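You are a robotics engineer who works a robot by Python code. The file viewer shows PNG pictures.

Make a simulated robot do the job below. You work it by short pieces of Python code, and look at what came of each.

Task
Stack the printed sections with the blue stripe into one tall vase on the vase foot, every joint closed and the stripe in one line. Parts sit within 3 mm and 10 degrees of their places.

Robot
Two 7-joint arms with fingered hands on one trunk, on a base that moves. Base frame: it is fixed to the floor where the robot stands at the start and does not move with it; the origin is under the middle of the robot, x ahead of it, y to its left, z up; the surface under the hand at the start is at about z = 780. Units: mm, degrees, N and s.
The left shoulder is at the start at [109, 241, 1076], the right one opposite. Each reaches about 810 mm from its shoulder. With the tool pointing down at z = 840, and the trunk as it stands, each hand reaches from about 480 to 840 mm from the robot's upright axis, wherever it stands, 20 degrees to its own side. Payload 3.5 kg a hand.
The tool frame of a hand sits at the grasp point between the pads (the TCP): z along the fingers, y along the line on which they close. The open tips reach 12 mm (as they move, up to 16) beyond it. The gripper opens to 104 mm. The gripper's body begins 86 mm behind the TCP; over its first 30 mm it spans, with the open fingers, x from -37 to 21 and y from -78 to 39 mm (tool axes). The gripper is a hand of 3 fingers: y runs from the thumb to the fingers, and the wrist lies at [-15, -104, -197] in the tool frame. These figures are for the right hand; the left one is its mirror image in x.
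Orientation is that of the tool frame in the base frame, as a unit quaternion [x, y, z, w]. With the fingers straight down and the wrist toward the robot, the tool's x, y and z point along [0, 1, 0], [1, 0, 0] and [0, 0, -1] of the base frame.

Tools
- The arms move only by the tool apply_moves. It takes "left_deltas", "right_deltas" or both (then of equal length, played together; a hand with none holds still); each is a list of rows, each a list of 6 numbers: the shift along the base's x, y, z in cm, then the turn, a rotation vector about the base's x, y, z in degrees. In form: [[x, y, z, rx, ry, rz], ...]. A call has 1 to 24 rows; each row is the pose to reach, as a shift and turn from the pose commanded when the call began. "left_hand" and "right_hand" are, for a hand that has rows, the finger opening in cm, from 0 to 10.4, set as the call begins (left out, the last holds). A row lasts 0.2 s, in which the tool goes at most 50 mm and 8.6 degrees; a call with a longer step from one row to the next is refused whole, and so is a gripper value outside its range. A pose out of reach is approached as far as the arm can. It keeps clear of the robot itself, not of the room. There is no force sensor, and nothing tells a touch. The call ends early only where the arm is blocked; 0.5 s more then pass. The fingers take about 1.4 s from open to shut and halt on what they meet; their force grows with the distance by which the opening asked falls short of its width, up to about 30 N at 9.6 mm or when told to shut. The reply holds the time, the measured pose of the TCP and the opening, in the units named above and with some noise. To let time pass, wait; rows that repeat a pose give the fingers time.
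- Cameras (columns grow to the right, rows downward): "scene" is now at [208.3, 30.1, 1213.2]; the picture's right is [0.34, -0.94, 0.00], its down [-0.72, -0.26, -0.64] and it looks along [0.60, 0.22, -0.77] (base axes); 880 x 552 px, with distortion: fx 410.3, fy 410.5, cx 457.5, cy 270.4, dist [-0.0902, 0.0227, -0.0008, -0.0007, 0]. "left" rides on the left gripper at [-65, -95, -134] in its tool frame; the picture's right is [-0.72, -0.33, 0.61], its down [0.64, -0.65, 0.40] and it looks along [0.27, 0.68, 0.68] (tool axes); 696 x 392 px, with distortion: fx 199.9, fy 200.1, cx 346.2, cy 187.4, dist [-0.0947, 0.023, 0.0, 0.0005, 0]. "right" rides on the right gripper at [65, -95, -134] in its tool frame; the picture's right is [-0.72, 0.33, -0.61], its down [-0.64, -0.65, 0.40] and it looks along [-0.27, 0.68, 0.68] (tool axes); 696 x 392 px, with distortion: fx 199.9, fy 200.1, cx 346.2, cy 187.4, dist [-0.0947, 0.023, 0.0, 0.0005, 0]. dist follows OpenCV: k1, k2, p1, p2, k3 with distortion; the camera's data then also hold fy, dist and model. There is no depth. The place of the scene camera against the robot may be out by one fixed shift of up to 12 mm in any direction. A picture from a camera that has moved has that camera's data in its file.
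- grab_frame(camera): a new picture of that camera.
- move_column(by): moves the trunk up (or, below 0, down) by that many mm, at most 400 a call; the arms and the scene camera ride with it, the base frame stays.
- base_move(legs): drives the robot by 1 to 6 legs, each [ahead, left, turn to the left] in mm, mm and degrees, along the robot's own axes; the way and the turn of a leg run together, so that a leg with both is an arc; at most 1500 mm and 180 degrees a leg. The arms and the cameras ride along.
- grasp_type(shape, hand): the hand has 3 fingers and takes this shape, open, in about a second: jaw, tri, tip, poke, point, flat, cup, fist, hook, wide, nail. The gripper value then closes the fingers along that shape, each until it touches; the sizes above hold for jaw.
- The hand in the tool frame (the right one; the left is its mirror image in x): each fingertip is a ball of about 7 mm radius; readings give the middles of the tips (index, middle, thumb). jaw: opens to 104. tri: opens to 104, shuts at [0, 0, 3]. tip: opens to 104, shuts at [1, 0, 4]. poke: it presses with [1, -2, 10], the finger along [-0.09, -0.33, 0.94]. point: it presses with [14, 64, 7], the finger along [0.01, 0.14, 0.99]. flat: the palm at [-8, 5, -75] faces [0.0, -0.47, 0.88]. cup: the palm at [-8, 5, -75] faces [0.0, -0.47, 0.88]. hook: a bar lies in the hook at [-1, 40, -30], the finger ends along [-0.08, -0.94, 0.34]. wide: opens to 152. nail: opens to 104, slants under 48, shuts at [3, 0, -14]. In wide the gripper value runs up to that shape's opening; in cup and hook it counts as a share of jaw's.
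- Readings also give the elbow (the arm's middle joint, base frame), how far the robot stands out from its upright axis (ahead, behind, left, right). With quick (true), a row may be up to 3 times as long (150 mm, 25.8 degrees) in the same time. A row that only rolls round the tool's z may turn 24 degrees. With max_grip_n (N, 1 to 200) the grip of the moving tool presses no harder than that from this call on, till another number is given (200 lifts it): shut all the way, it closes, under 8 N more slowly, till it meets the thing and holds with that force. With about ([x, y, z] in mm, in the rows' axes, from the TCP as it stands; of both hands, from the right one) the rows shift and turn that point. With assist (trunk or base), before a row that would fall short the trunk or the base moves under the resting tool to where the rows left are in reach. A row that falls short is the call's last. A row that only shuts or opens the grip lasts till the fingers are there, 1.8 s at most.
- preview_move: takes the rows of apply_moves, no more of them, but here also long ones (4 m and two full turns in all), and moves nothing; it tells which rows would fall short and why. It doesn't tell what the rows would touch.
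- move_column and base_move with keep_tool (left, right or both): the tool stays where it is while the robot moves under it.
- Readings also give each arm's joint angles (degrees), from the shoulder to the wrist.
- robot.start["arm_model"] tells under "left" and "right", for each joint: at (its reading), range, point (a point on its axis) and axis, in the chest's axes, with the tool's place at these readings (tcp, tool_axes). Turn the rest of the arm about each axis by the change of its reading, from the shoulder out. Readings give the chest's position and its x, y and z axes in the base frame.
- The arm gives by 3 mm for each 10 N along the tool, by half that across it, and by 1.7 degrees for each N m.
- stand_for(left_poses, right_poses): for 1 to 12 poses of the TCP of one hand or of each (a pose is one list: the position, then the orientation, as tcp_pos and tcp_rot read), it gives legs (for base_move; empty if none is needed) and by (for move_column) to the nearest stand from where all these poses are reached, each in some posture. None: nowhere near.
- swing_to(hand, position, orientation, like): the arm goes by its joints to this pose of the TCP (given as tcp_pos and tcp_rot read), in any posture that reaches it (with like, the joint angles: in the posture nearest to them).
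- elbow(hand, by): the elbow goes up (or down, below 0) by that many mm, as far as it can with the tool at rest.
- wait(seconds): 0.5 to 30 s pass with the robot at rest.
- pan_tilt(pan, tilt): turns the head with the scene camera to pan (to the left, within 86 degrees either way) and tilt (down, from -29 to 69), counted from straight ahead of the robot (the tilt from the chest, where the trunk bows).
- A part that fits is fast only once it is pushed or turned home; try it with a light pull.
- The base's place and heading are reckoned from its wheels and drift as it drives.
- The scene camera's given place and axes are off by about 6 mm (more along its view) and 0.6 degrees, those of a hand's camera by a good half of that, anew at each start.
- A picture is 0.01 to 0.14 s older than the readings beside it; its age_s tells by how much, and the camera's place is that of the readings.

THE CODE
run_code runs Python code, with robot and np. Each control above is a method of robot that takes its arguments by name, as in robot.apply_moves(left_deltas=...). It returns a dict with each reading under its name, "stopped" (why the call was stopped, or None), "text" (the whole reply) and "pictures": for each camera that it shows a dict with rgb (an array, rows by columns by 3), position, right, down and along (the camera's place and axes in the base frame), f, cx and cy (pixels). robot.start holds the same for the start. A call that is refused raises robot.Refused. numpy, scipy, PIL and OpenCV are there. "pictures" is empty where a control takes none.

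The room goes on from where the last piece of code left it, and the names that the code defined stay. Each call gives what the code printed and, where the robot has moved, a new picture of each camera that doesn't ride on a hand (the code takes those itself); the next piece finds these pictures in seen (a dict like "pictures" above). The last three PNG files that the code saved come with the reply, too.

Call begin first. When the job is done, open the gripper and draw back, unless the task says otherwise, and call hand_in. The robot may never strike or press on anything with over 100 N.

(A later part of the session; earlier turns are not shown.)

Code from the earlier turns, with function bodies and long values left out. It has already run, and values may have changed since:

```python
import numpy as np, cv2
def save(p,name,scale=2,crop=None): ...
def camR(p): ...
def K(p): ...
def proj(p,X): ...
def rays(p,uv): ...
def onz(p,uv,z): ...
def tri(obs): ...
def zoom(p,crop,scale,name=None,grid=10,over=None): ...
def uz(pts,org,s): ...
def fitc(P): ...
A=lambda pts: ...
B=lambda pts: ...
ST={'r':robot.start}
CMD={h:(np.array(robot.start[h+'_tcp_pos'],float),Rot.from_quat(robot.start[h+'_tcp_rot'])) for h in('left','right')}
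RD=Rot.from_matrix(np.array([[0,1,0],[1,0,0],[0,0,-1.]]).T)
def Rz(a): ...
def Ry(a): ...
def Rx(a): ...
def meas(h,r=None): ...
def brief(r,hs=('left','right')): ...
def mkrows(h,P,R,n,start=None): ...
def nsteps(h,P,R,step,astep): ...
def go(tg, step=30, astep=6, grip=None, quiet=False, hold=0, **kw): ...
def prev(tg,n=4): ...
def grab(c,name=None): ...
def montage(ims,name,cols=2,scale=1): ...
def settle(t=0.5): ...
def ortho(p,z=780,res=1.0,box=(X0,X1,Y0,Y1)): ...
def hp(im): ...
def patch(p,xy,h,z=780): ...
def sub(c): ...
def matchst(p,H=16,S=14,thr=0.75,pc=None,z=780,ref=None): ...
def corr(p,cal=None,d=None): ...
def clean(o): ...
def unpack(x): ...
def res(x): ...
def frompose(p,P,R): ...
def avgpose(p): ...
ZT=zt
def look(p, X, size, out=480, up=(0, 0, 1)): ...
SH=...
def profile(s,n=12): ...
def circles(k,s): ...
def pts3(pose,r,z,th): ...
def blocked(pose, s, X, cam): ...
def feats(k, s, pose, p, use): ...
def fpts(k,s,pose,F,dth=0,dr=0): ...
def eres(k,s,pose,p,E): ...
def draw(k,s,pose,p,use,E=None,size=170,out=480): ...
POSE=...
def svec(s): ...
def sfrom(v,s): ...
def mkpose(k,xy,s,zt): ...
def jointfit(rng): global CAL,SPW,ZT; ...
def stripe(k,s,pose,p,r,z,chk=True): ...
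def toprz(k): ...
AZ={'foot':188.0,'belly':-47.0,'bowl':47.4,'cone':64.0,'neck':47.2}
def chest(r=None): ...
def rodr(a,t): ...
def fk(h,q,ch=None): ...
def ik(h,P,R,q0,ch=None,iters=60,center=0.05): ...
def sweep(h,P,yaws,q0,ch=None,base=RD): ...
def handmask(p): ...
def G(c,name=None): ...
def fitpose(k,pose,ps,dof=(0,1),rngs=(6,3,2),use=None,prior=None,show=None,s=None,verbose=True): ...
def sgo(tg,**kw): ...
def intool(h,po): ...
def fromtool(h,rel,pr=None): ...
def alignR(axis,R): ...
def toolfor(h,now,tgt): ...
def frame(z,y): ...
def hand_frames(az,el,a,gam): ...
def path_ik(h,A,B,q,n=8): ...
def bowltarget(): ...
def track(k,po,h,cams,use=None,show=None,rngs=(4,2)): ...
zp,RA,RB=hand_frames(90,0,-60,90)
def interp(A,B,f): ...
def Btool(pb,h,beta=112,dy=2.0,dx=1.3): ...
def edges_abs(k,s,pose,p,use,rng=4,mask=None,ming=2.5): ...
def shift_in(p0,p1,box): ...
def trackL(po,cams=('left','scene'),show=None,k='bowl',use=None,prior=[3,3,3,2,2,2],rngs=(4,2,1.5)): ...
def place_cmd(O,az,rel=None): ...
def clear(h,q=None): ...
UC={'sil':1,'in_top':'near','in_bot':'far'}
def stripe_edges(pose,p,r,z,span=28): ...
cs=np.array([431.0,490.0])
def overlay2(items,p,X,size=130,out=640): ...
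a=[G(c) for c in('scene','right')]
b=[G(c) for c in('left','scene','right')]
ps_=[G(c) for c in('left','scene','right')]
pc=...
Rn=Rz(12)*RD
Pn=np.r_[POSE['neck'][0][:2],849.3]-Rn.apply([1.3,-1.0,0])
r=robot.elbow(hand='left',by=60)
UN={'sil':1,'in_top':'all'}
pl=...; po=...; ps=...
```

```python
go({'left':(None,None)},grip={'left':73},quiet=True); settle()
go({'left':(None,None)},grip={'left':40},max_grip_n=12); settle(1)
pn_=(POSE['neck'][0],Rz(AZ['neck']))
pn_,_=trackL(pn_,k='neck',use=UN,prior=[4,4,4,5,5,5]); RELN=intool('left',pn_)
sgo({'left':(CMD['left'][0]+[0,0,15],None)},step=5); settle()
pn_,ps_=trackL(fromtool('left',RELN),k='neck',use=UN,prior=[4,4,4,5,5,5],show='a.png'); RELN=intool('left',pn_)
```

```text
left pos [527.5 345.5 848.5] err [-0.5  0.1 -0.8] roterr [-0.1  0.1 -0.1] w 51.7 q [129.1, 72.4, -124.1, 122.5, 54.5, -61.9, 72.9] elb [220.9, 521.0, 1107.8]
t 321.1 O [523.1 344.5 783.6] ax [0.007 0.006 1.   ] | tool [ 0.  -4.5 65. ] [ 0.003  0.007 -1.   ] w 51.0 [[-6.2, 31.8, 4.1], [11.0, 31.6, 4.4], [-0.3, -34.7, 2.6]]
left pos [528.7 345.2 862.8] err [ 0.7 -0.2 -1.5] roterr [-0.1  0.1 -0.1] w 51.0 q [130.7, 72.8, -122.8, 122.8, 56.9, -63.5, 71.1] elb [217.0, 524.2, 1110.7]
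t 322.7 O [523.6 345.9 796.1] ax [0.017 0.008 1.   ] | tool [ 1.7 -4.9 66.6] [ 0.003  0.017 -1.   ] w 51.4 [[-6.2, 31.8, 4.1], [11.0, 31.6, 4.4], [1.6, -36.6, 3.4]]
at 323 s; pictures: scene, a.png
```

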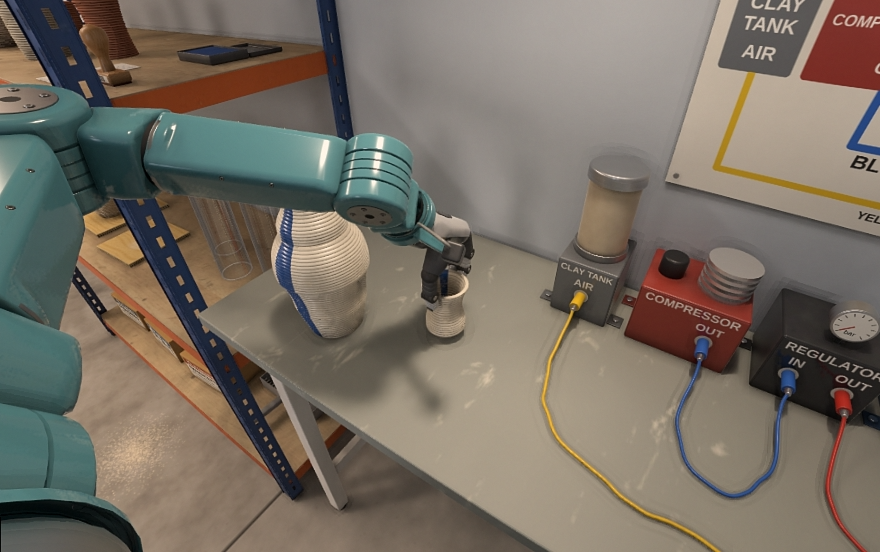

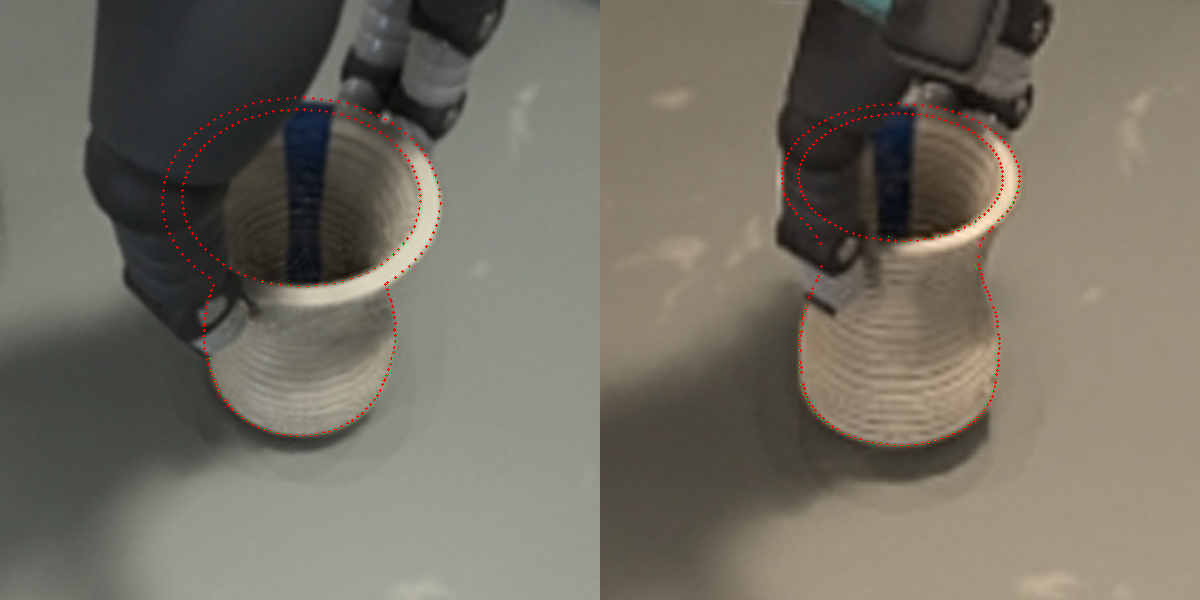

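```python
sgo({'left':((540,300,905),Rz(20)*RD)},step=15,astep=4); print(clear('left'))
sgo({'left':((562,102,880),Rz(52)*RD)},step=18,astep=4)
r=robot.pan_tilt(pan=20,tilt=48); ST['r']=r
sgo({'left':((562,102,855),None)},step=8); settle()
pn_,ps_=trackL(fromtool('left',RELN),k='neck',use=UN,prior=[4,4,4,5,5,5])
dz=pn_[0][2]-ZT; print('gap',dz)
assert 5<dz<13
go({'left':(CMD['left'][0]-[0,0,dz+0.7],None)},step=2)
go({'left':(None,None)},grip={'left':66},quiet=True); settle()
go({'left':(None,None)},grip={'left':92},quiet=True); settle()
sgo({'left':((562,102,865),None)},step=5,quiet=True)
sgo({'left':((562,102,905),None)},step=15,quiet=True)
sgo({'left':((560,110,905),Rz(-15)*RD)},step=15,astep=7); settle(); pl1=G('left')
sgo({'left':((558,102,905),Rz(-108)*RD)},step=15,astep=7); settle(); pl2=G('left'); ps=G('scene'); print(clear('left'))
pn_=fitpose('neck',(np.r_[pn_[0][:2],ZT],Rz(87)),[pl1,pl2,ps],dof=(0,1),rngs=(7,3,2),use=UN,show='a.png')
print([stripe('neck',SH['neck'],pn_,p,*toprz('neck')) for p in (pl1,pl2,ps)])
```

```text
left pos [541.  301.2 904.1] err [ 1.   1.2 -0.9] roterr [-0.   0.2 -0.3] w 51.1 q [132.8, 61.6, -118.6, 122.2, 62.2, -74.0, 84.7] elb [259.7, 495.0, 1145.8]
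[133, 103, 133, 224]
left pos [563. 101. 881.] err [ 1. -1.  1.] roterr [-0.1 -0.1 -0.2] w 50.9 q [120.5, 13.2, -110.3, 95.1, 76.8, -97.0, 131.3] elb [397.7, 282.7, 1154.3]
left pos [561.8 103.5 853.7] err [-0.2  1.5 -1.3] roterr [-0.1 -0.1 -0.2] w 50.9 q [117.5, 12.9, -111.7, 95.2, 74.2, -95.6, 133.2] elb [402.3, 281.1, 1139.1]
t 331.9 O [558.6 100.6 784.9] ax [0.007 0.023 1.   ] | tool [ 0.9 -4.1 68.8] [ 0.006  0.021 -1.   ] w 51.5 [[-5.8, 31.0, 3.8], [10.7, 31.2, 4.1], [1.2, -36.2, 2.9]]
gap 5.158135262568521
left pos [563.2 101.8 848.8] err [ 1.2 -0.2 -0.3] roterr [-0.1 -0.1 -0.2] w 51.5 q [116.9, 12.6, -112.0, 94.9, 73.7, -95.3, 133.4] elb [404.2, 279.8, 1132.0]
left pos [561.1 108.3 905.5] err [ 1.1 -1.7  0.5] roterr [ 0.  -0.4  0. ] w 93.4 q [126.0, 37.3, -110.6, 113.8, 66.9, -59.9, 70.8] elb [352.5, 402.1, 1157.3]
left pos [558.3 102.2 905.6] err [0.3 0.2 0.6] roterr [-0.2 -0.1 -0.2] w 93.4 q [108.1, 30.4, -91.0, 73.9, 127.0, -76.2, -68.4] elb [383.0, 370.1, 1092.4]
[68, 80, 274, 229]
neck O [560.  100.6 779.7] axis [0. 0. 1.] x [1.3 0. ] sd [0.08 0.07] n [180, 146, 178] rms [0.38, 0.71, 0.46]
[(88.5, 27.2, 1.5), (86.0, 25.9, 359.0), (89.8, 27.3, 2.8)]
at 345 s; pictures: scene, a.png
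```

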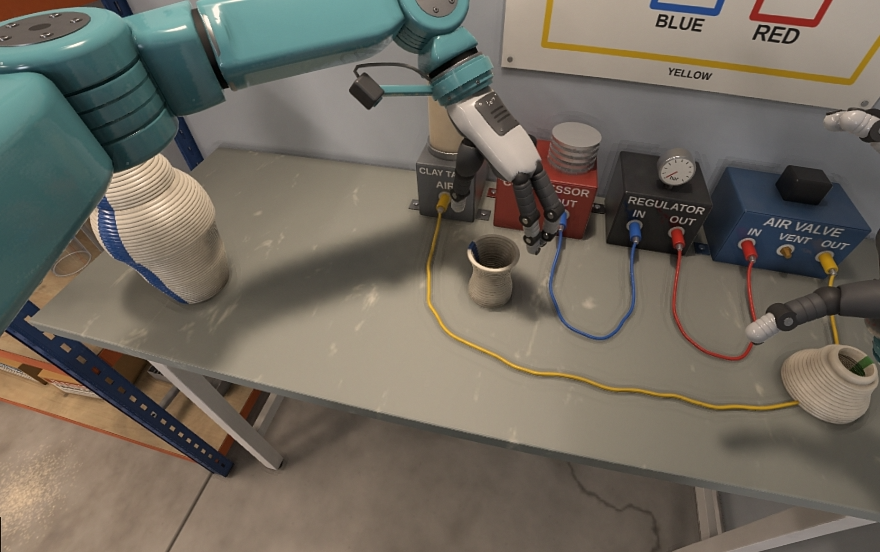

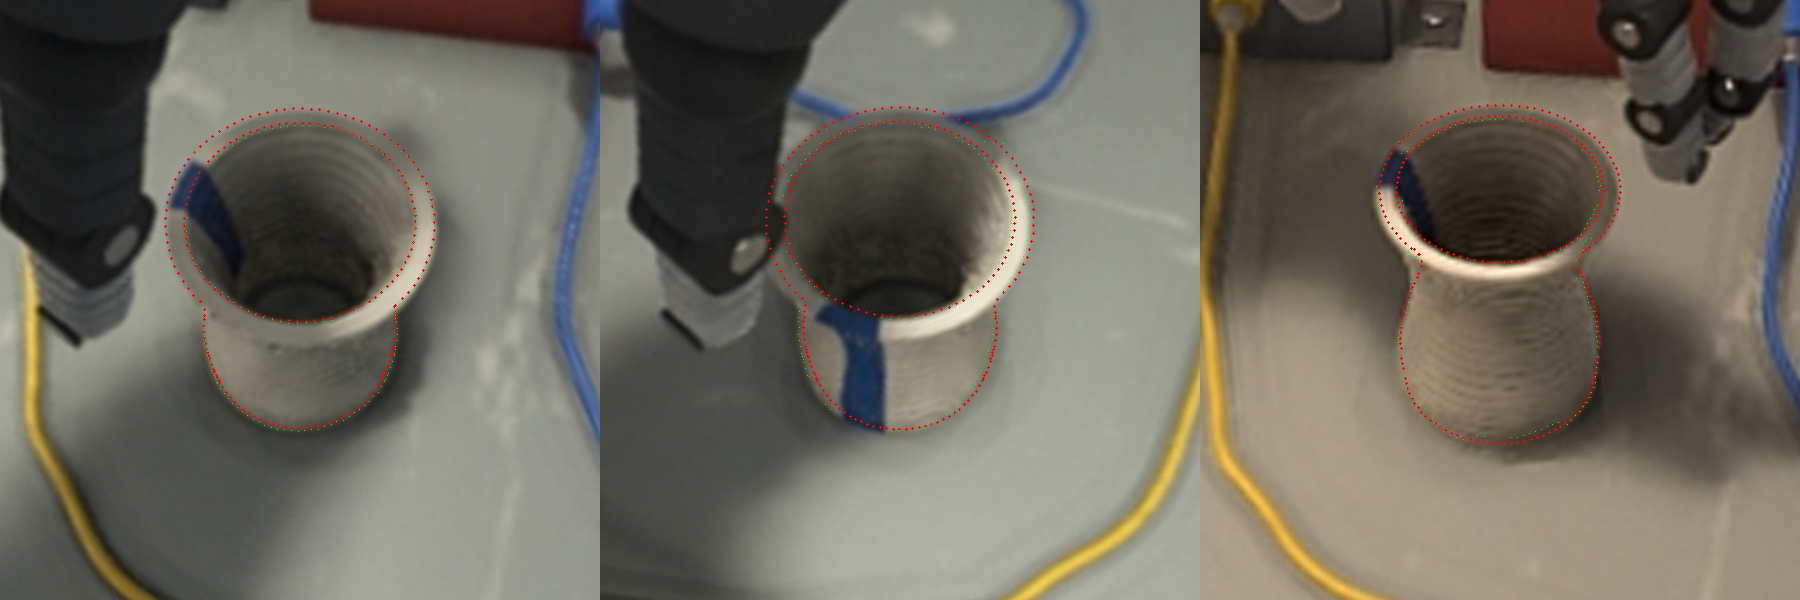

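```python
POSE['neck']=(pn_[0],Rz(88))
r=robot.elbow(hand='left',by=45); ST['r']=r; brief(r,('left',)); print(clear('left'))
Rn=Rz(-108)*RD
Pn=np.r_[pn_[0][:2]+[0.5,0.5],849.5]-Rn.apply([1.3,-2.5,0])
for dz in (30,10,0):
    sgo({'left':(Pn+[0,0,dz],Rn)},step=7,quiet=True); settle()
    pl=G('left'); po=fitpose('neck',POSE['neck'],[pl],dof=(0,1),rngs=(5,2),use=UN)
    c=clear('left'); print(dz,meas('left')[0],'in tool',intool('left',po)[0].round(1),c)
    if np.linalg.norm(po[0]-POSE['neck'][0])>3.5 or min(c)<40: raise RuntimeError('check')
go({'left':(None,None)},grip={'left':73},quiet=True); settle()
go({'left':(None,None)},grip={'left':40},max_grip_n=12); settle(1)
pn_,_=trackL(POSE['neck'],k='neck',use=UN,prior=[4,4,4,5,5,5]); RELN=intool('left',pn_)
sgo({'left':(CMD['left'][0]+[0,0,15],None)},step=5); settle()
pn_,ps_=trackL(fromtool('left',RELN),k='neck',use=UN,prior=[4,4,4,5,5,5],show='a.png'); RELN=intool('left',pn_)
```

```text
left pos [558.  102.2 905.8] err [0.  0.2 0.8] roterr [-0.4 -0.1  0.2] w 93.4 q [119.1, 28.4, -110.7, 73.7, 142.8, -68.5, -76.3] elb [381.5, 359.9, 1135.8]
[108, 120, 276, 231]
neck O [560.7 101.1 779.7] axis [0. 0. 1.] x [0.7 0.5] sd [0.08 0.12] n [128] rms [0.13]
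30 [559.2  97.7 879.9] in tool [  0.1  -4.2 100.2] [94, 106, 270, 223]
neck O [561.3 102.  779.7] axis [0. 0. 1.] x [1.4 1.5] sd [0.08 0.12] n [128] rms [0.25]
10 [559.1  99.4 859.7] in tool [ 1.1 -3.6 80. ] [86, 98, 264, 217]
neck O [561.3 102.3 779.7] axis [0. 0. 1.] x [1.3 1.8] sd [0.08 0.12] n [108] rms [0.19]
0 [558.9  98.9 850.3] in tool [ 1.  -4.4 70.6] [82, 94, 260, 214]
left pos [558.9  99.  849.9] err [ 0.4 -0.1  0.4] roterr [-0.4 -0.1  0.2] w 52.2 q [111.7, 28.4, -108.8, 73.7, 137.9, -64.6, -77.5] elb [389.5, 357.3, 1101.3]
t 354.4 O [560.4 100.3 778. ] ax [ 0.003 -0.024  1.   ] | tool [ 0.8 -2.2 72. ] [ 0.013  0.027 -1.   ] w 52.0 [[-6.0, 33.0, 4.0], [11.8, 32.3, 3.8], [0.1, -35.5, 3.5]]
left pos [558.4 100.2 865.4] err [-0.1  1.1  0.9] roterr [-0.4 -0.1  0.2] w 52.0 q [113.1, 28.7, -107.9, 74.1, 138.0, -66.0, -76.2] elb [384.7, 360.4, 1110.2]
t 356.0 O [559.2 100.3 793.8] ax [ 0.014 -0.021  1.   ] | tool [ 0.7 -0.7 71.6] [ 0.023  0.021 -1.   ] w 52.1 [[-6.0, 33.0, 4.0], [11.4, 32.5, 4.0], [0.1, -35.5, 3.5]]
at 356 s; pictures: scene, a.png
```

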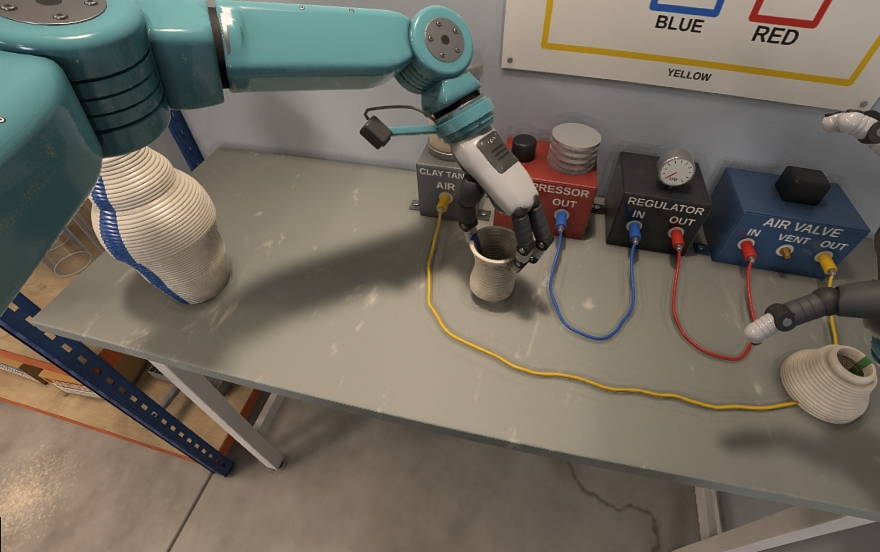

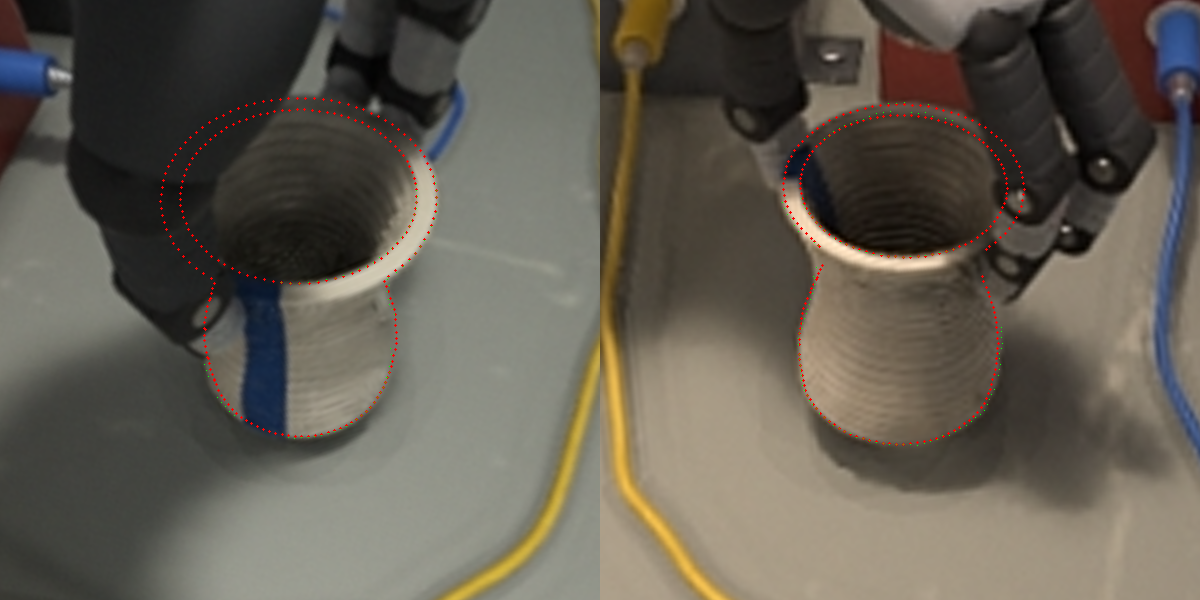

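```python
RELN=(np.array([0.8,-2.0,70.0]),(Rz(-108)*RD).inv()*Rz(87))
cs=np.array([430.5,490.4])
sgo({'left':((545,140,980),Rz(-80)*RD)},step=18,astep=4); print(clear('left'))
sgo({'left':((500,320,1105),Rz(-35)*RD)},step=18,astep=4); print(clear('left'))
sgo({'left':place_cmd(np.r_[cs,1038],-171,RELN)},step=15,astep=4)
sgo({'left':place_cmd(np.r_[cs,1018],-171,RELN)},step=6)
r=robot.pan_tilt(pan=60,tilt=18); ST['r']=r
sgo({'right':((510,210,1060),RA)},step=45); settle()
edges=edges_abs
pn_,ps_=trackL(fromtool('left',RELN),k='neck',use=UN,cams=('left','scene','right'),prior=[4,4,4,3,3,3],rngs=(4,2,1.5))
montage([overlay2([('neck',pn_,(255,0,0)),('cone',POSE['cone'],(0,255,255))],p,np.r_[cs,1025],160) for p in ps_],'a.png',3)
```

```text
left pos [545.3 139.5 980.8] err [ 0.3 -0.5  0.8] roterr [-0.1 -0.2 -0.1] w 52.2 q [135.3, 42.0, -114.4, 92.2, 136.7, -57.3, -43.6] elb [326.2, 423.3, 1185.5]
[138, 147, 248, 236]
left pos [ 500.   318.5 1104.9] err [ 0.  -1.5 -0.1] roterr [0.3 0.  0. ] w 52.0 q [150.2, 68.6, -102.2, 100.3, 112.4, -79.8, 0.4] elb [207.8, 511.3, 1168.7]
[188, 188, 193, 247]
left pos [ 432.3  489.3 1107.7] err [-0.1 -0.1 -0.3] roterr [-0.2  0.2  0.3] w 51.6 q [155.3, 87.5, -94.7, 98.8, 95.4, -98.4, 7.3] elb [138.4, 540.8, 1103.3]
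left pos [ 433.1  490.  1087.8] err [ 0.7  0.6 -0.2] roterr [0.  0.2 0.3] w 51.4 q [153.5, 90.1, -95.2, 101.7, 94.7, -96.2, 7.4] elb [130.6, 543.3, 1091.8]
right pos [ 510.9  209.5 1059.7] err [ 0.9 -0.5 -0.3] roterr [-0.1  0.2  0. ] w 148.1 q [63.5, 2.2, -60.2, 88.7, 35.3, 11.7, 46.7] elb [347.5, -225.8, 884.5]
t 369.3 O [ 429.5  489.8 1020.6] ax [0.033 0.008 0.999] | tool [-0.3 -3.  67.7] [ 0.011  0.03  -1.   ] w 51.4 [[-6.1, 32.5, 4.3], [11.5, 31.7, 4.4], [0.0, -34.8, 2.7]]
at 369 s; pictures: scene, a.png
```

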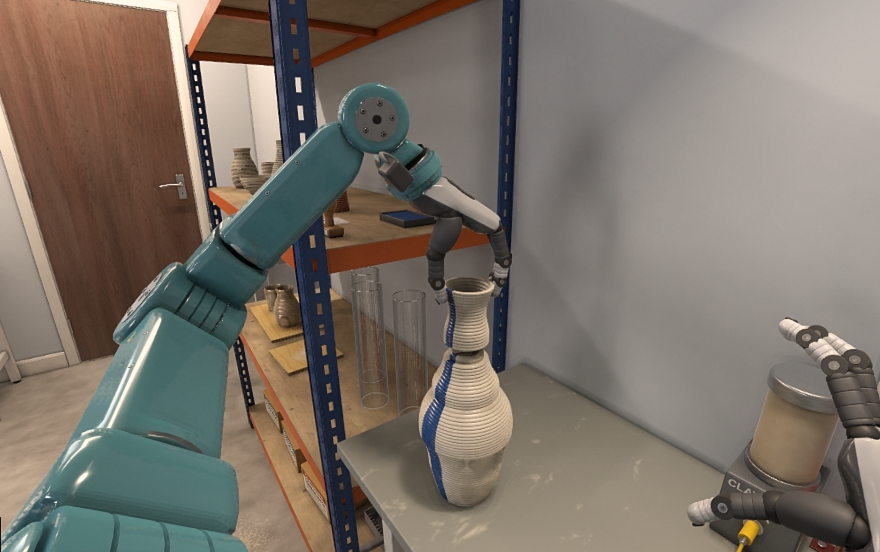

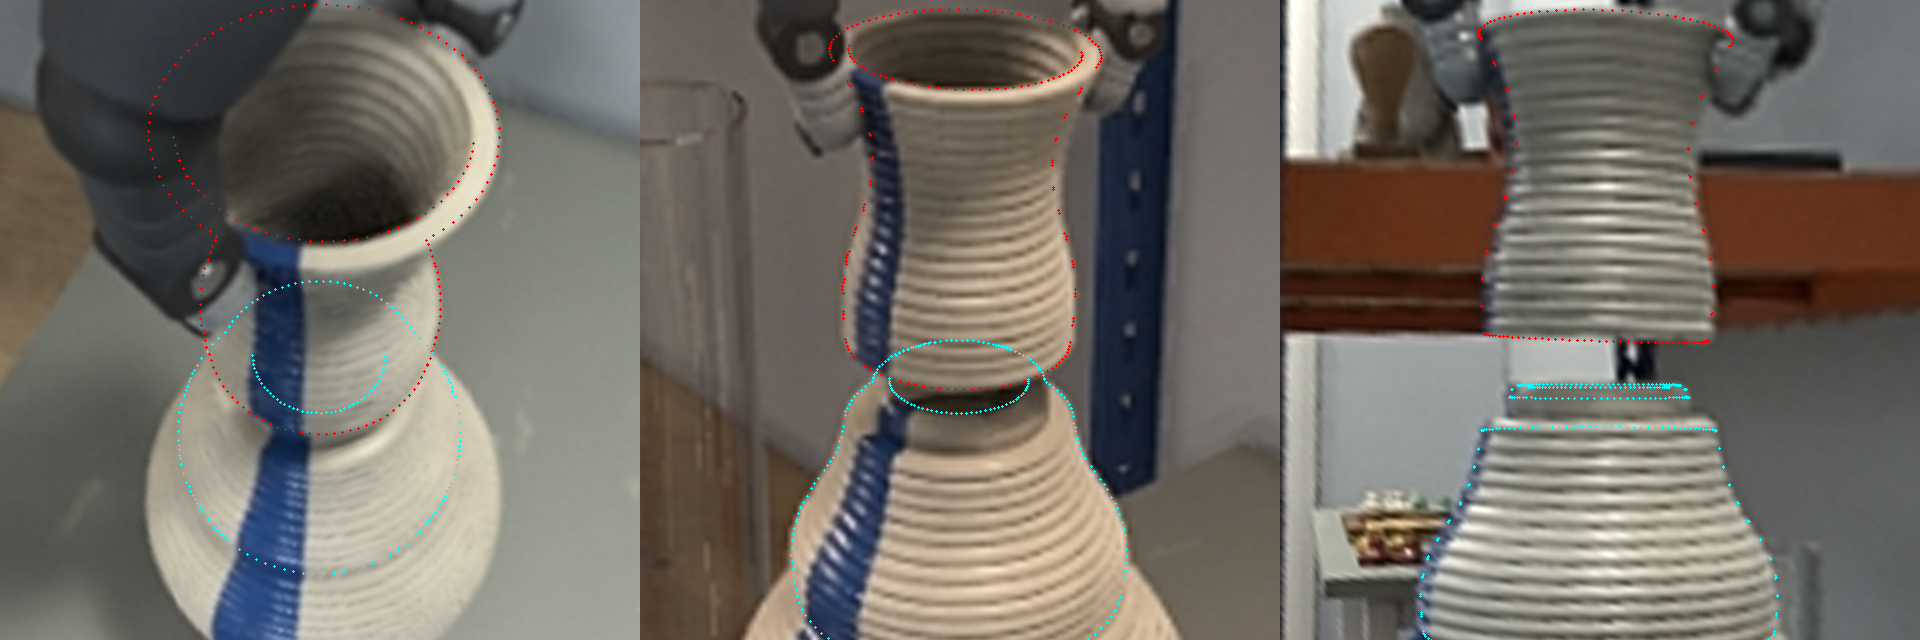

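```python
e=[stripe_edges(pn_,p,r_,z_) for r_,z_ in((28.5,8),(27,22)) for p in ps_[:2]]; print(e)
azn=float(np.median([np.mean(x) for x in e])); print(azn)
now=(pn_[0],alignR(pn_[1].apply([0,0,1]),Rz(azn)))
tgt=(np.r_[430.3,490.4,1011.5],Rz(-171))
go({'left':toolfor('left',now,tgt)},step=3,astep=1.2); settle()
pn_,ps_=trackL(tgt,k='neck',use=UN,cams=('left','scene','right'),prior=[2,2,2,2,2,2],rngs=(2.5,1.5))
print([stripe_edges(pn_,p,r_,z_) for r_,z_ in((28.5,8),(27,22)) for p in ps_[:2]])
montage([overlay2([('neck',tgt,(255,0,0)),('cone',POSE['cone'],(0,255,255))],p,np.r_[cs,1025],160) for p in ps_],'a.png',3)
```

```text
[(np.float64(-185.7), np.float64(-157.4)), (np.float64(-181.4), np.float64(-155.4)), (np.float64(-185.2), np.float64(-157.9)), (np.float64(-183.9), np.float64(-156.2))]
-170.8
left pos [ 431.7  489.8 1079.5] err [0.7 0.3 0.5] roterr [0.1 0.1 0. ] w 51.4 q [153.0, 92.9, -95.1, 104.7, 93.9, -94.0, 6.9] elb [119.1, 545.5, 1083.8]
t 371.0 O [ 431.4  491.3 1011.3] ax [-0.006 -0.     1.   ] | tool [ 0.6 -2.6 68.1] [ 0.012  0.024 -1.   ] w 51.4 [[-6.1, 32.5, 4.3], [11.5, 31.7, 4.4], [0.0, -34.8, 2.7]]
[(np.float64(-185.2), np.float64(-157.2)), (np.float64(-185.7), np.float64(-160.5)), (np.float64(-184.7), np.float64(-157.7)), (np.float64(-187.5), np.float64(-159.0))]
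at 371 s; pictures: scene, a.png
```

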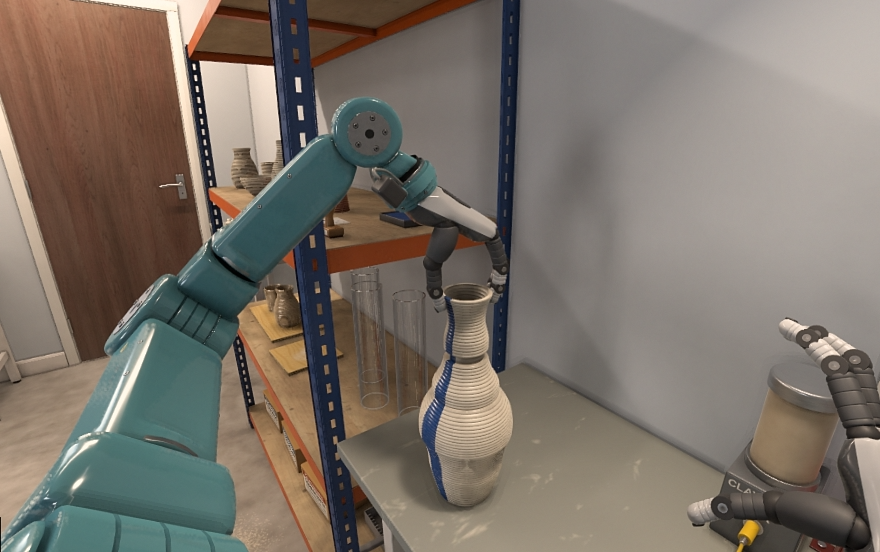

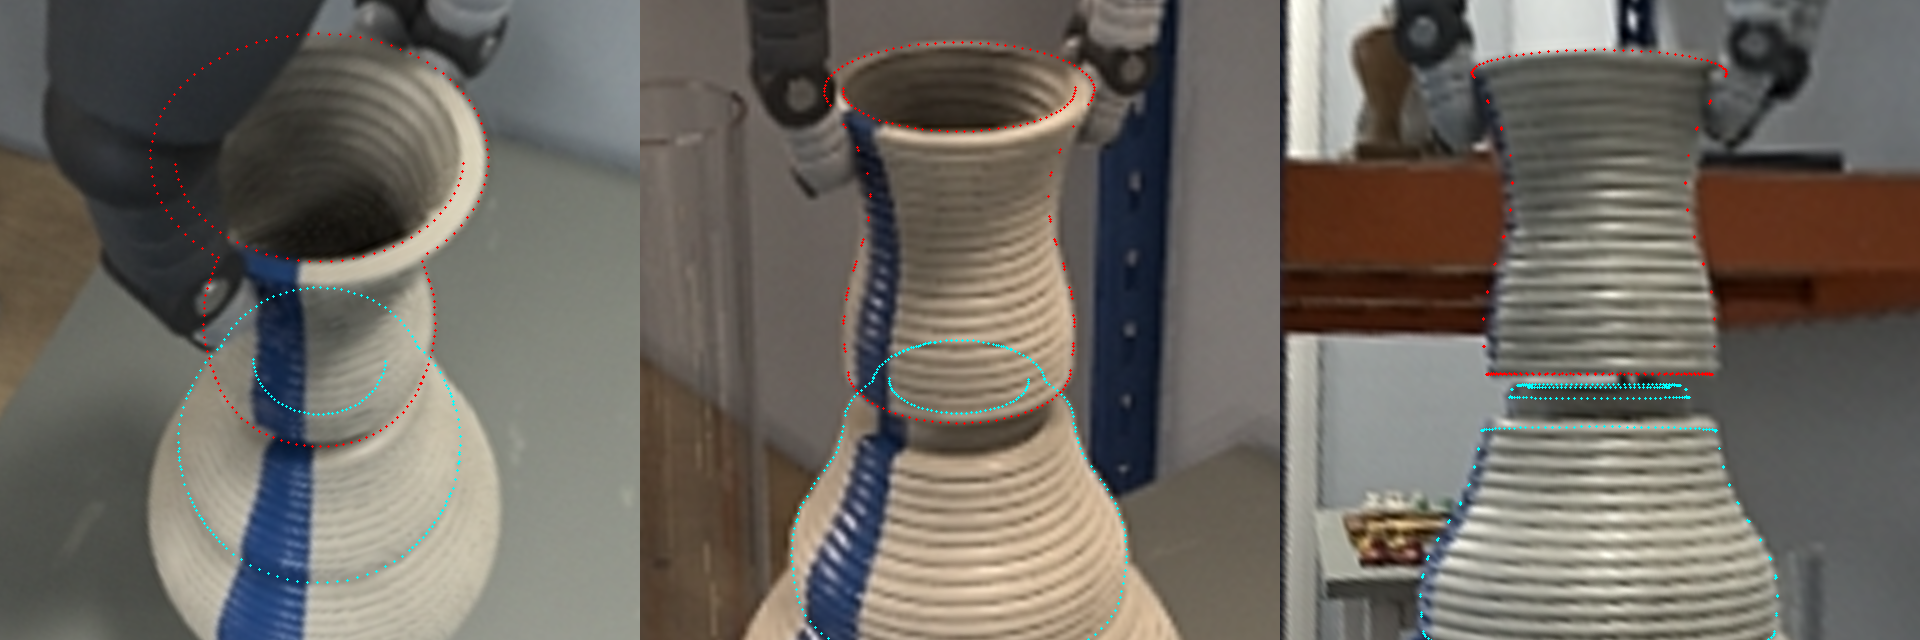

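```python
go({'left':(CMD['left'][0]+[-1.0,-0.8,-0.5],None)},step=1,quiet=True)
go({'left':(CMD['left'][0]-[0,0,6],None)},step=1.5); settle()
pn_,a=trackL((np.r_[430.3,490.4,1005],Rz(-171)),k='neck',use=UN,cams=('left','scene','right'),prior=[2,2,2,2,2,2],rngs=(2.5,1.5))
if pn_[0][2]<1006.5:
    go({'left':(CMD['left'][0]-[0,0,7],None)},step=1.5); settle()
b=[G(c) for c in('left','scene','right')]
montage([look(p,np.r_[cs,1020],150,640) for p in [a[2]]+b[1:]],'a.png',3)
```

```text
left pos [ 431.9  489.  1072.2] err [ 1.9  0.3 -0.3] roterr [0. 0. 0.] w 51.4 q [152.3, 93.9, -95.3, 106.0, 93.7, -93.1, 7.2] elb [117.4, 544.4, 1077.5]
t 373.1 O [ 430.2  490.  1003.6] ax [-0.002 -0.002  1.   ] | tool [ 0.2 -3.7 68.5] [ 0.007  0.028 -1.   ] w 51.4 [[-6.1, 32.5, 4.3], [11.5, 31.7, 4.4], [0.0, -34.8, 2.7]]
left pos [ 430.3  489.3 1067.8] err [0.3 0.6 2.3] roterr [ 0.  0. -0.] w 50.9 q [151.8, 94.7, -95.5, 106.7, 93.5, -92.4, 7.0] elb [113.8, 544.3, 1075.8]
at 375 s; pictures: scene, a.png
```

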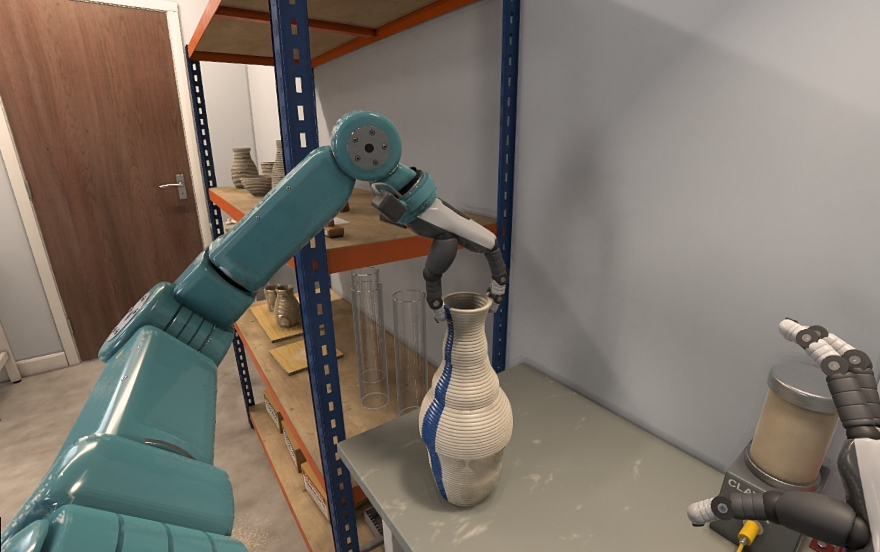

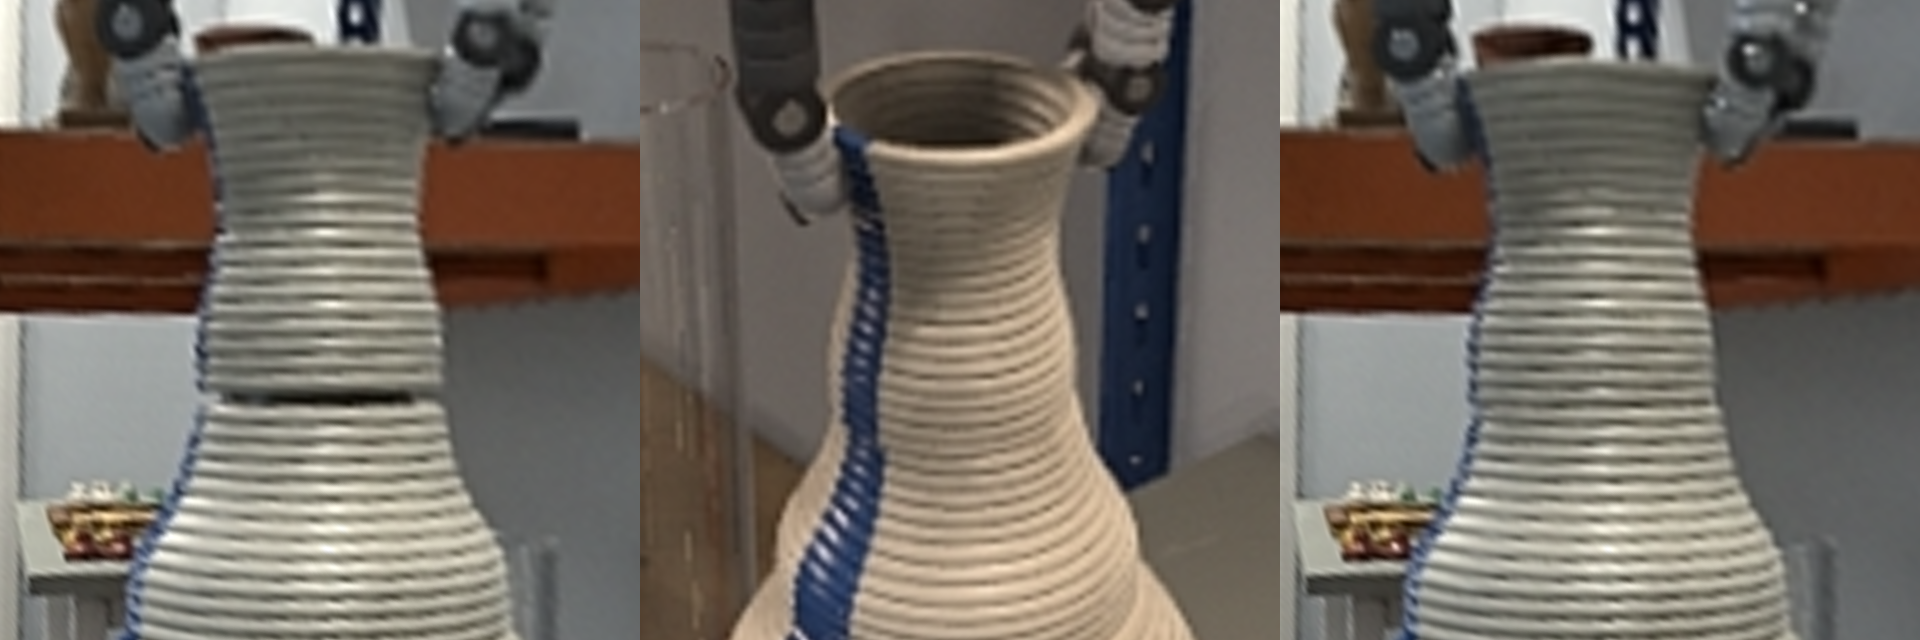

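```python
go({'left':(CMD['left'][0]+[0,0,1.5],None)},step=1,quiet=True)
go({'left':(None,None)},grip={'left':66},quiet=True); settle()
go({'left':(None,None)},grip={'left':100}); settle()
sgo({'left':(CMD['left'][0]+[0,0,25],None)},step=5,quiet=True)
sgo({'left':(CMD['left'][0]+[0,0,30],None)},step=10); settle()
STACK=[(64,780,925),(46,925,970),(33,970,1076)]
top=G('left')
r=robot.pan_tilt(pan=62,tilt=26); ST['r']=r
sgo({'right':((510,210,1000),RA)},step=30); settle()
b=[top,G('scene'),G('right')]
montage([look(b[0],np.r_[cs,1000],200,900),look(b[1],np.r_[cs,930],340,900)],'a.png',2)
save(look(b[2],np.r_[cs,960],300,1000),'b.png',1)
```

```text
left pos [ 430.2  489.3 1067.7] err [0.2 0.6 0.7] roterr [0.1 0.1 0.2] w 96.7 q [151.8, 94.7, -95.4, 106.7, 93.5, -92.5, 7.0] elb [113.8, 544.3, 1075.8]
left pos [ 430.   488.6 1121.8] err [ 0.  -0.1 -0.2] roterr [0. 0. 0.] w 96.7 q [153.5, 87.3, -90.1, 98.7, 95.3, -99.3, 6.9] elb [140.7, 539.4, 1105.3]
right pos [510.2 210.1 998.6] err [ 0.2  0.1 -1.4] roterr [-0.   0.2 -0.2] w 148.1 q [60.4, 3.2, -65.2, 82.9, 33.1, 21.4, 47.1] elb [336.6, -233.6, 872.4]
at 384 s; pictures: scene, a.png, b.png
```

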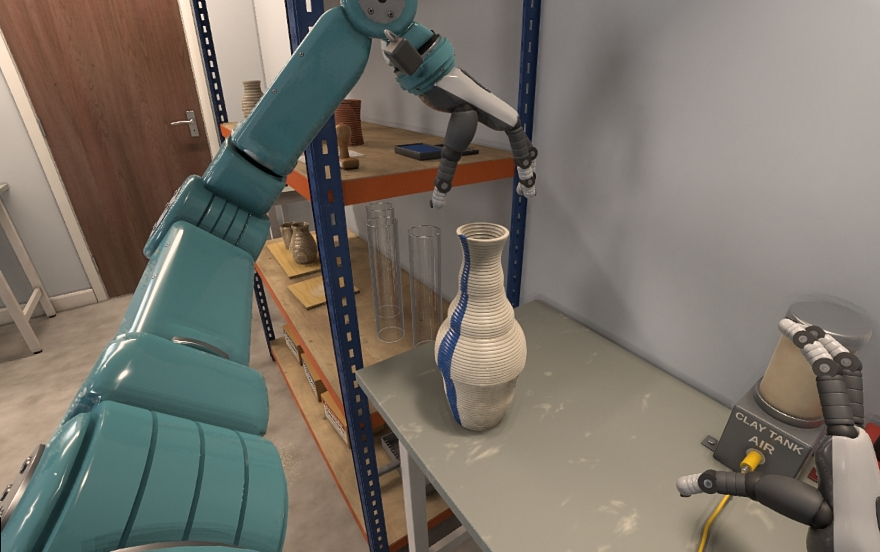

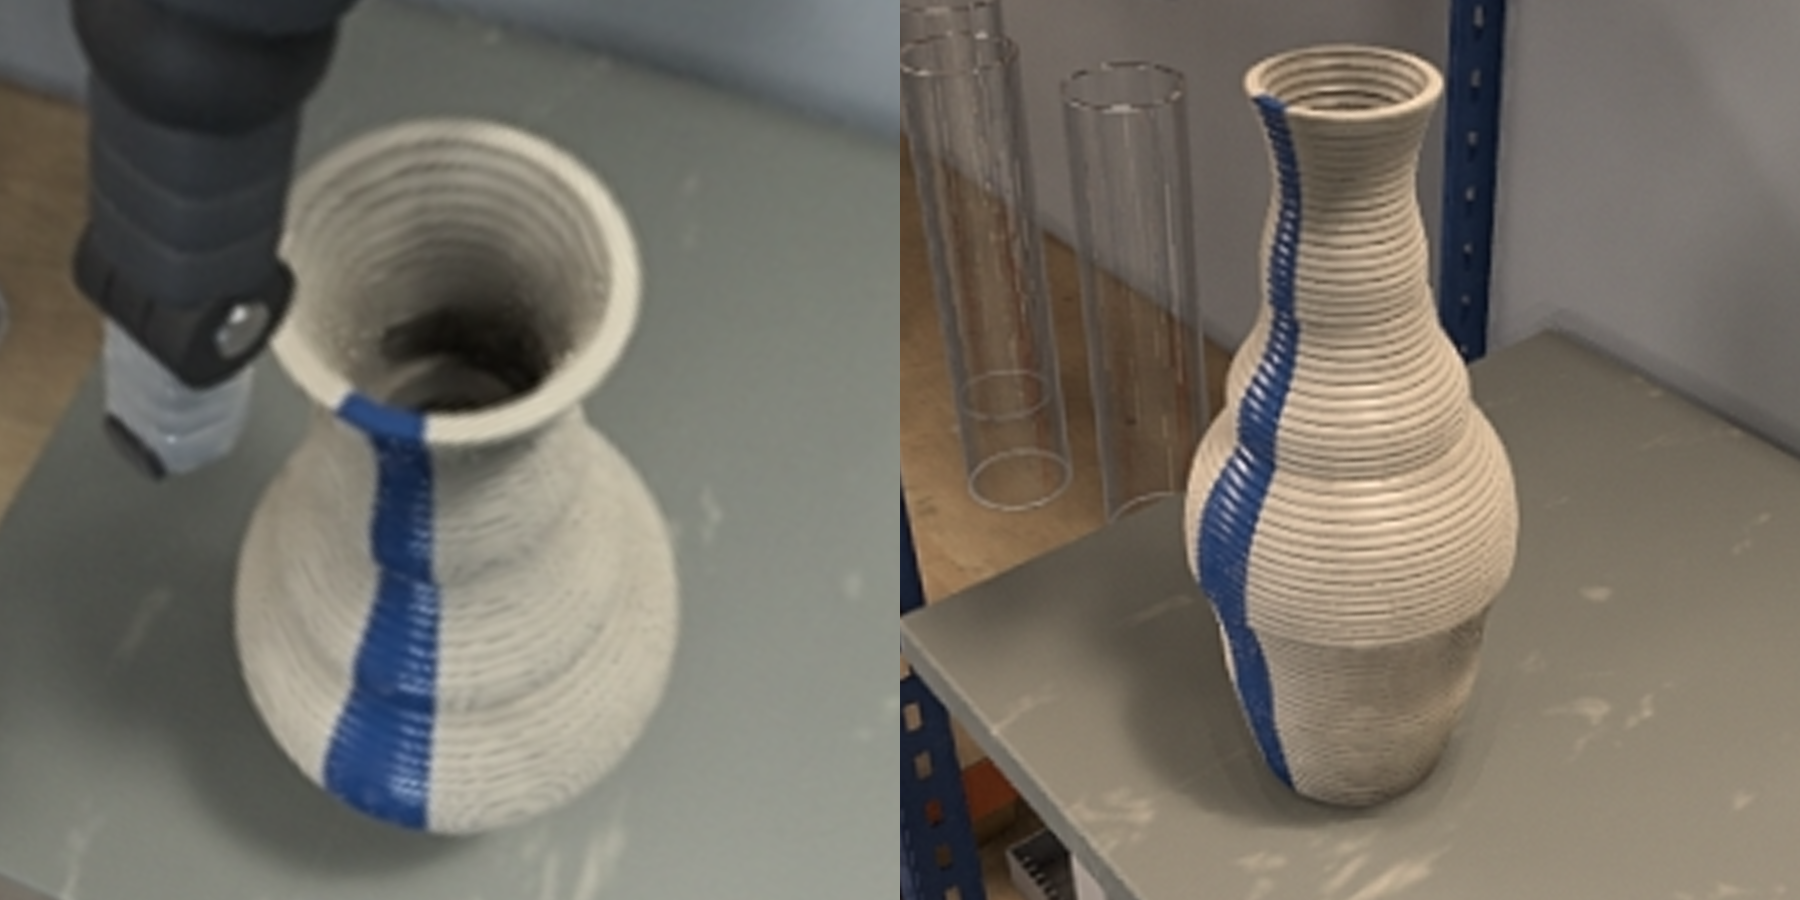

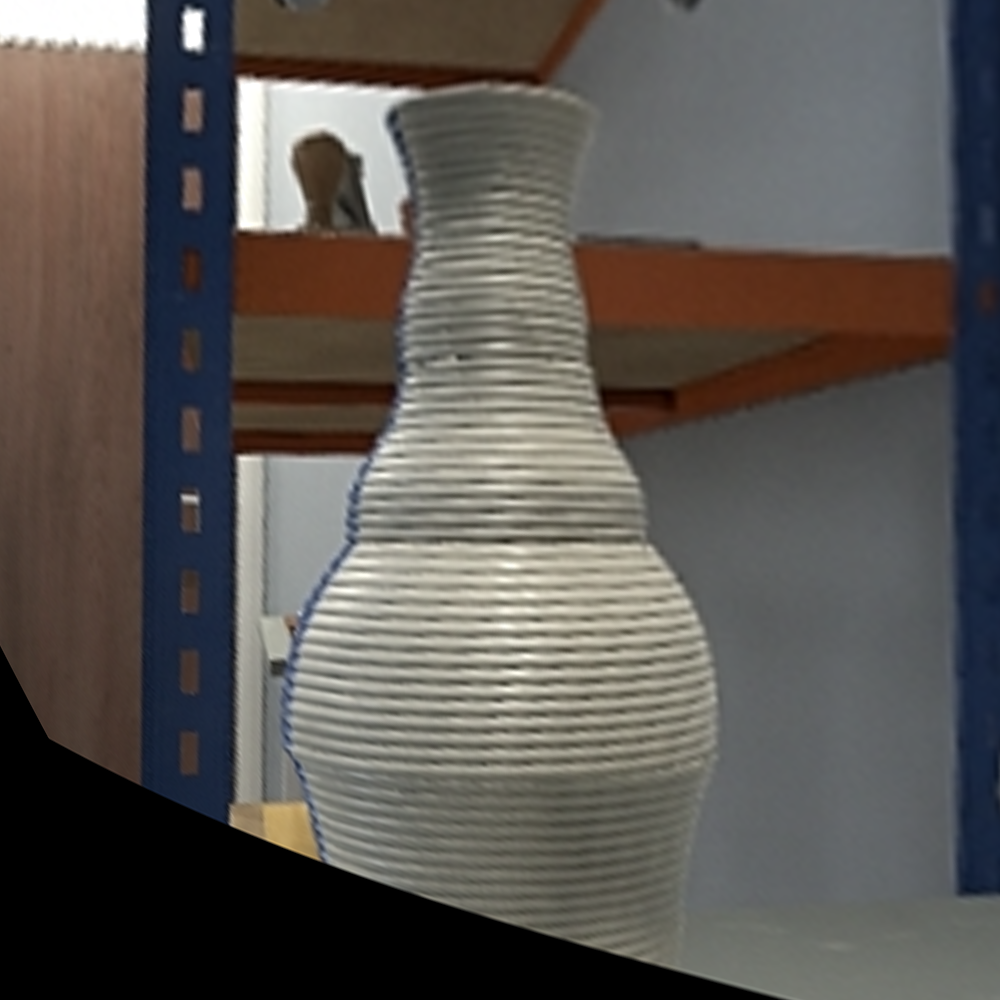

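```python
sgo({'right':((500,240,1050),RA)},step=30); settle(); r1=G('right')
sgo({'left':(np.r_[cs+[-10,30],1130],Rz(-50)*RD)},step=15); settle(); l2=G('left')
for pp in ([b[0],b[1],b[2]],[l2,b[1],r1],[b[0],l2,b[1],b[2],r1]):
    pn_=fitpose('neck',(np.r_[430.3,490.4,1000],Rz(-171)),pp,dof=(0,1,2,3,4),rngs=(3,2,1.5),use=UN,prior=[3,3,3,3,3,3])
print('top centre',pn_[0]+pn_[1].apply([0,0,75.2]))
montage([overlay2([('neck',pn_,(255,0,0)),('cone',POSE['cone'],(0,255,255))],p,np.r_[cs,1015],160) for p in (l2,b[1],r1)],'a.png',3)
save(look(r1,np.r_[cs,1010],160,1000),'b.png',1)
```

```text
right pos [ 499.6  239.9 1047.7] err [-0.4 -0.1 -2.3] roterr [-0.1  0.3  0.1] w 148.1 q [62.4, -2.5, -61.8, 85.1, 38.5, 12.7, 40.3] elb [342.4, -204.2, 883.4]
left pos [ 422.1  519.9 1129. ] err [ 1.6 -0.5 -1. ] roterr [-0.1 -0.1  0.1] w 96.7 q [147.3, 77.9, -87.3, 67.1, 114.9, -112.0, -44.5] elb [175.7, 529.3, 1138.7]
neck O [ 427.8  488.6 1000.4] axis [-0.001  0.014  1.   ] x [-2.5 -1.2  0.4  0.8 -0. ] sd [0.09 0.11 0.09 0.16 0.13] n [162, 203, 113] rms [0.15, 0.25, 0.23]
neck O [428.5 490.7 999.7] axis [0.012 0.006 1.   ] x [-1.3  0.6 -0.3  0.2 -0.7] sd [0.09 0.1  0.07 0.16 0.15] n [194, 190, 98] rms [0.24, 0.31, 0.43]
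neck O [428.3 489.9 999.5] axis [0.007 0.015 1.   ] x [-1.6  0.2 -0.5  0.8 -0.5] sd [0.07 0.09 0.07 0.14 0.12] n [136, 183, 207, 111, 108] rms [0.43, 0.34, 0.35, 0.27, 0.32]
top centre [ 428.85661121  491.06622779 1074.68883106]
at 388 s; pictures: scene, a.png, b.png
```

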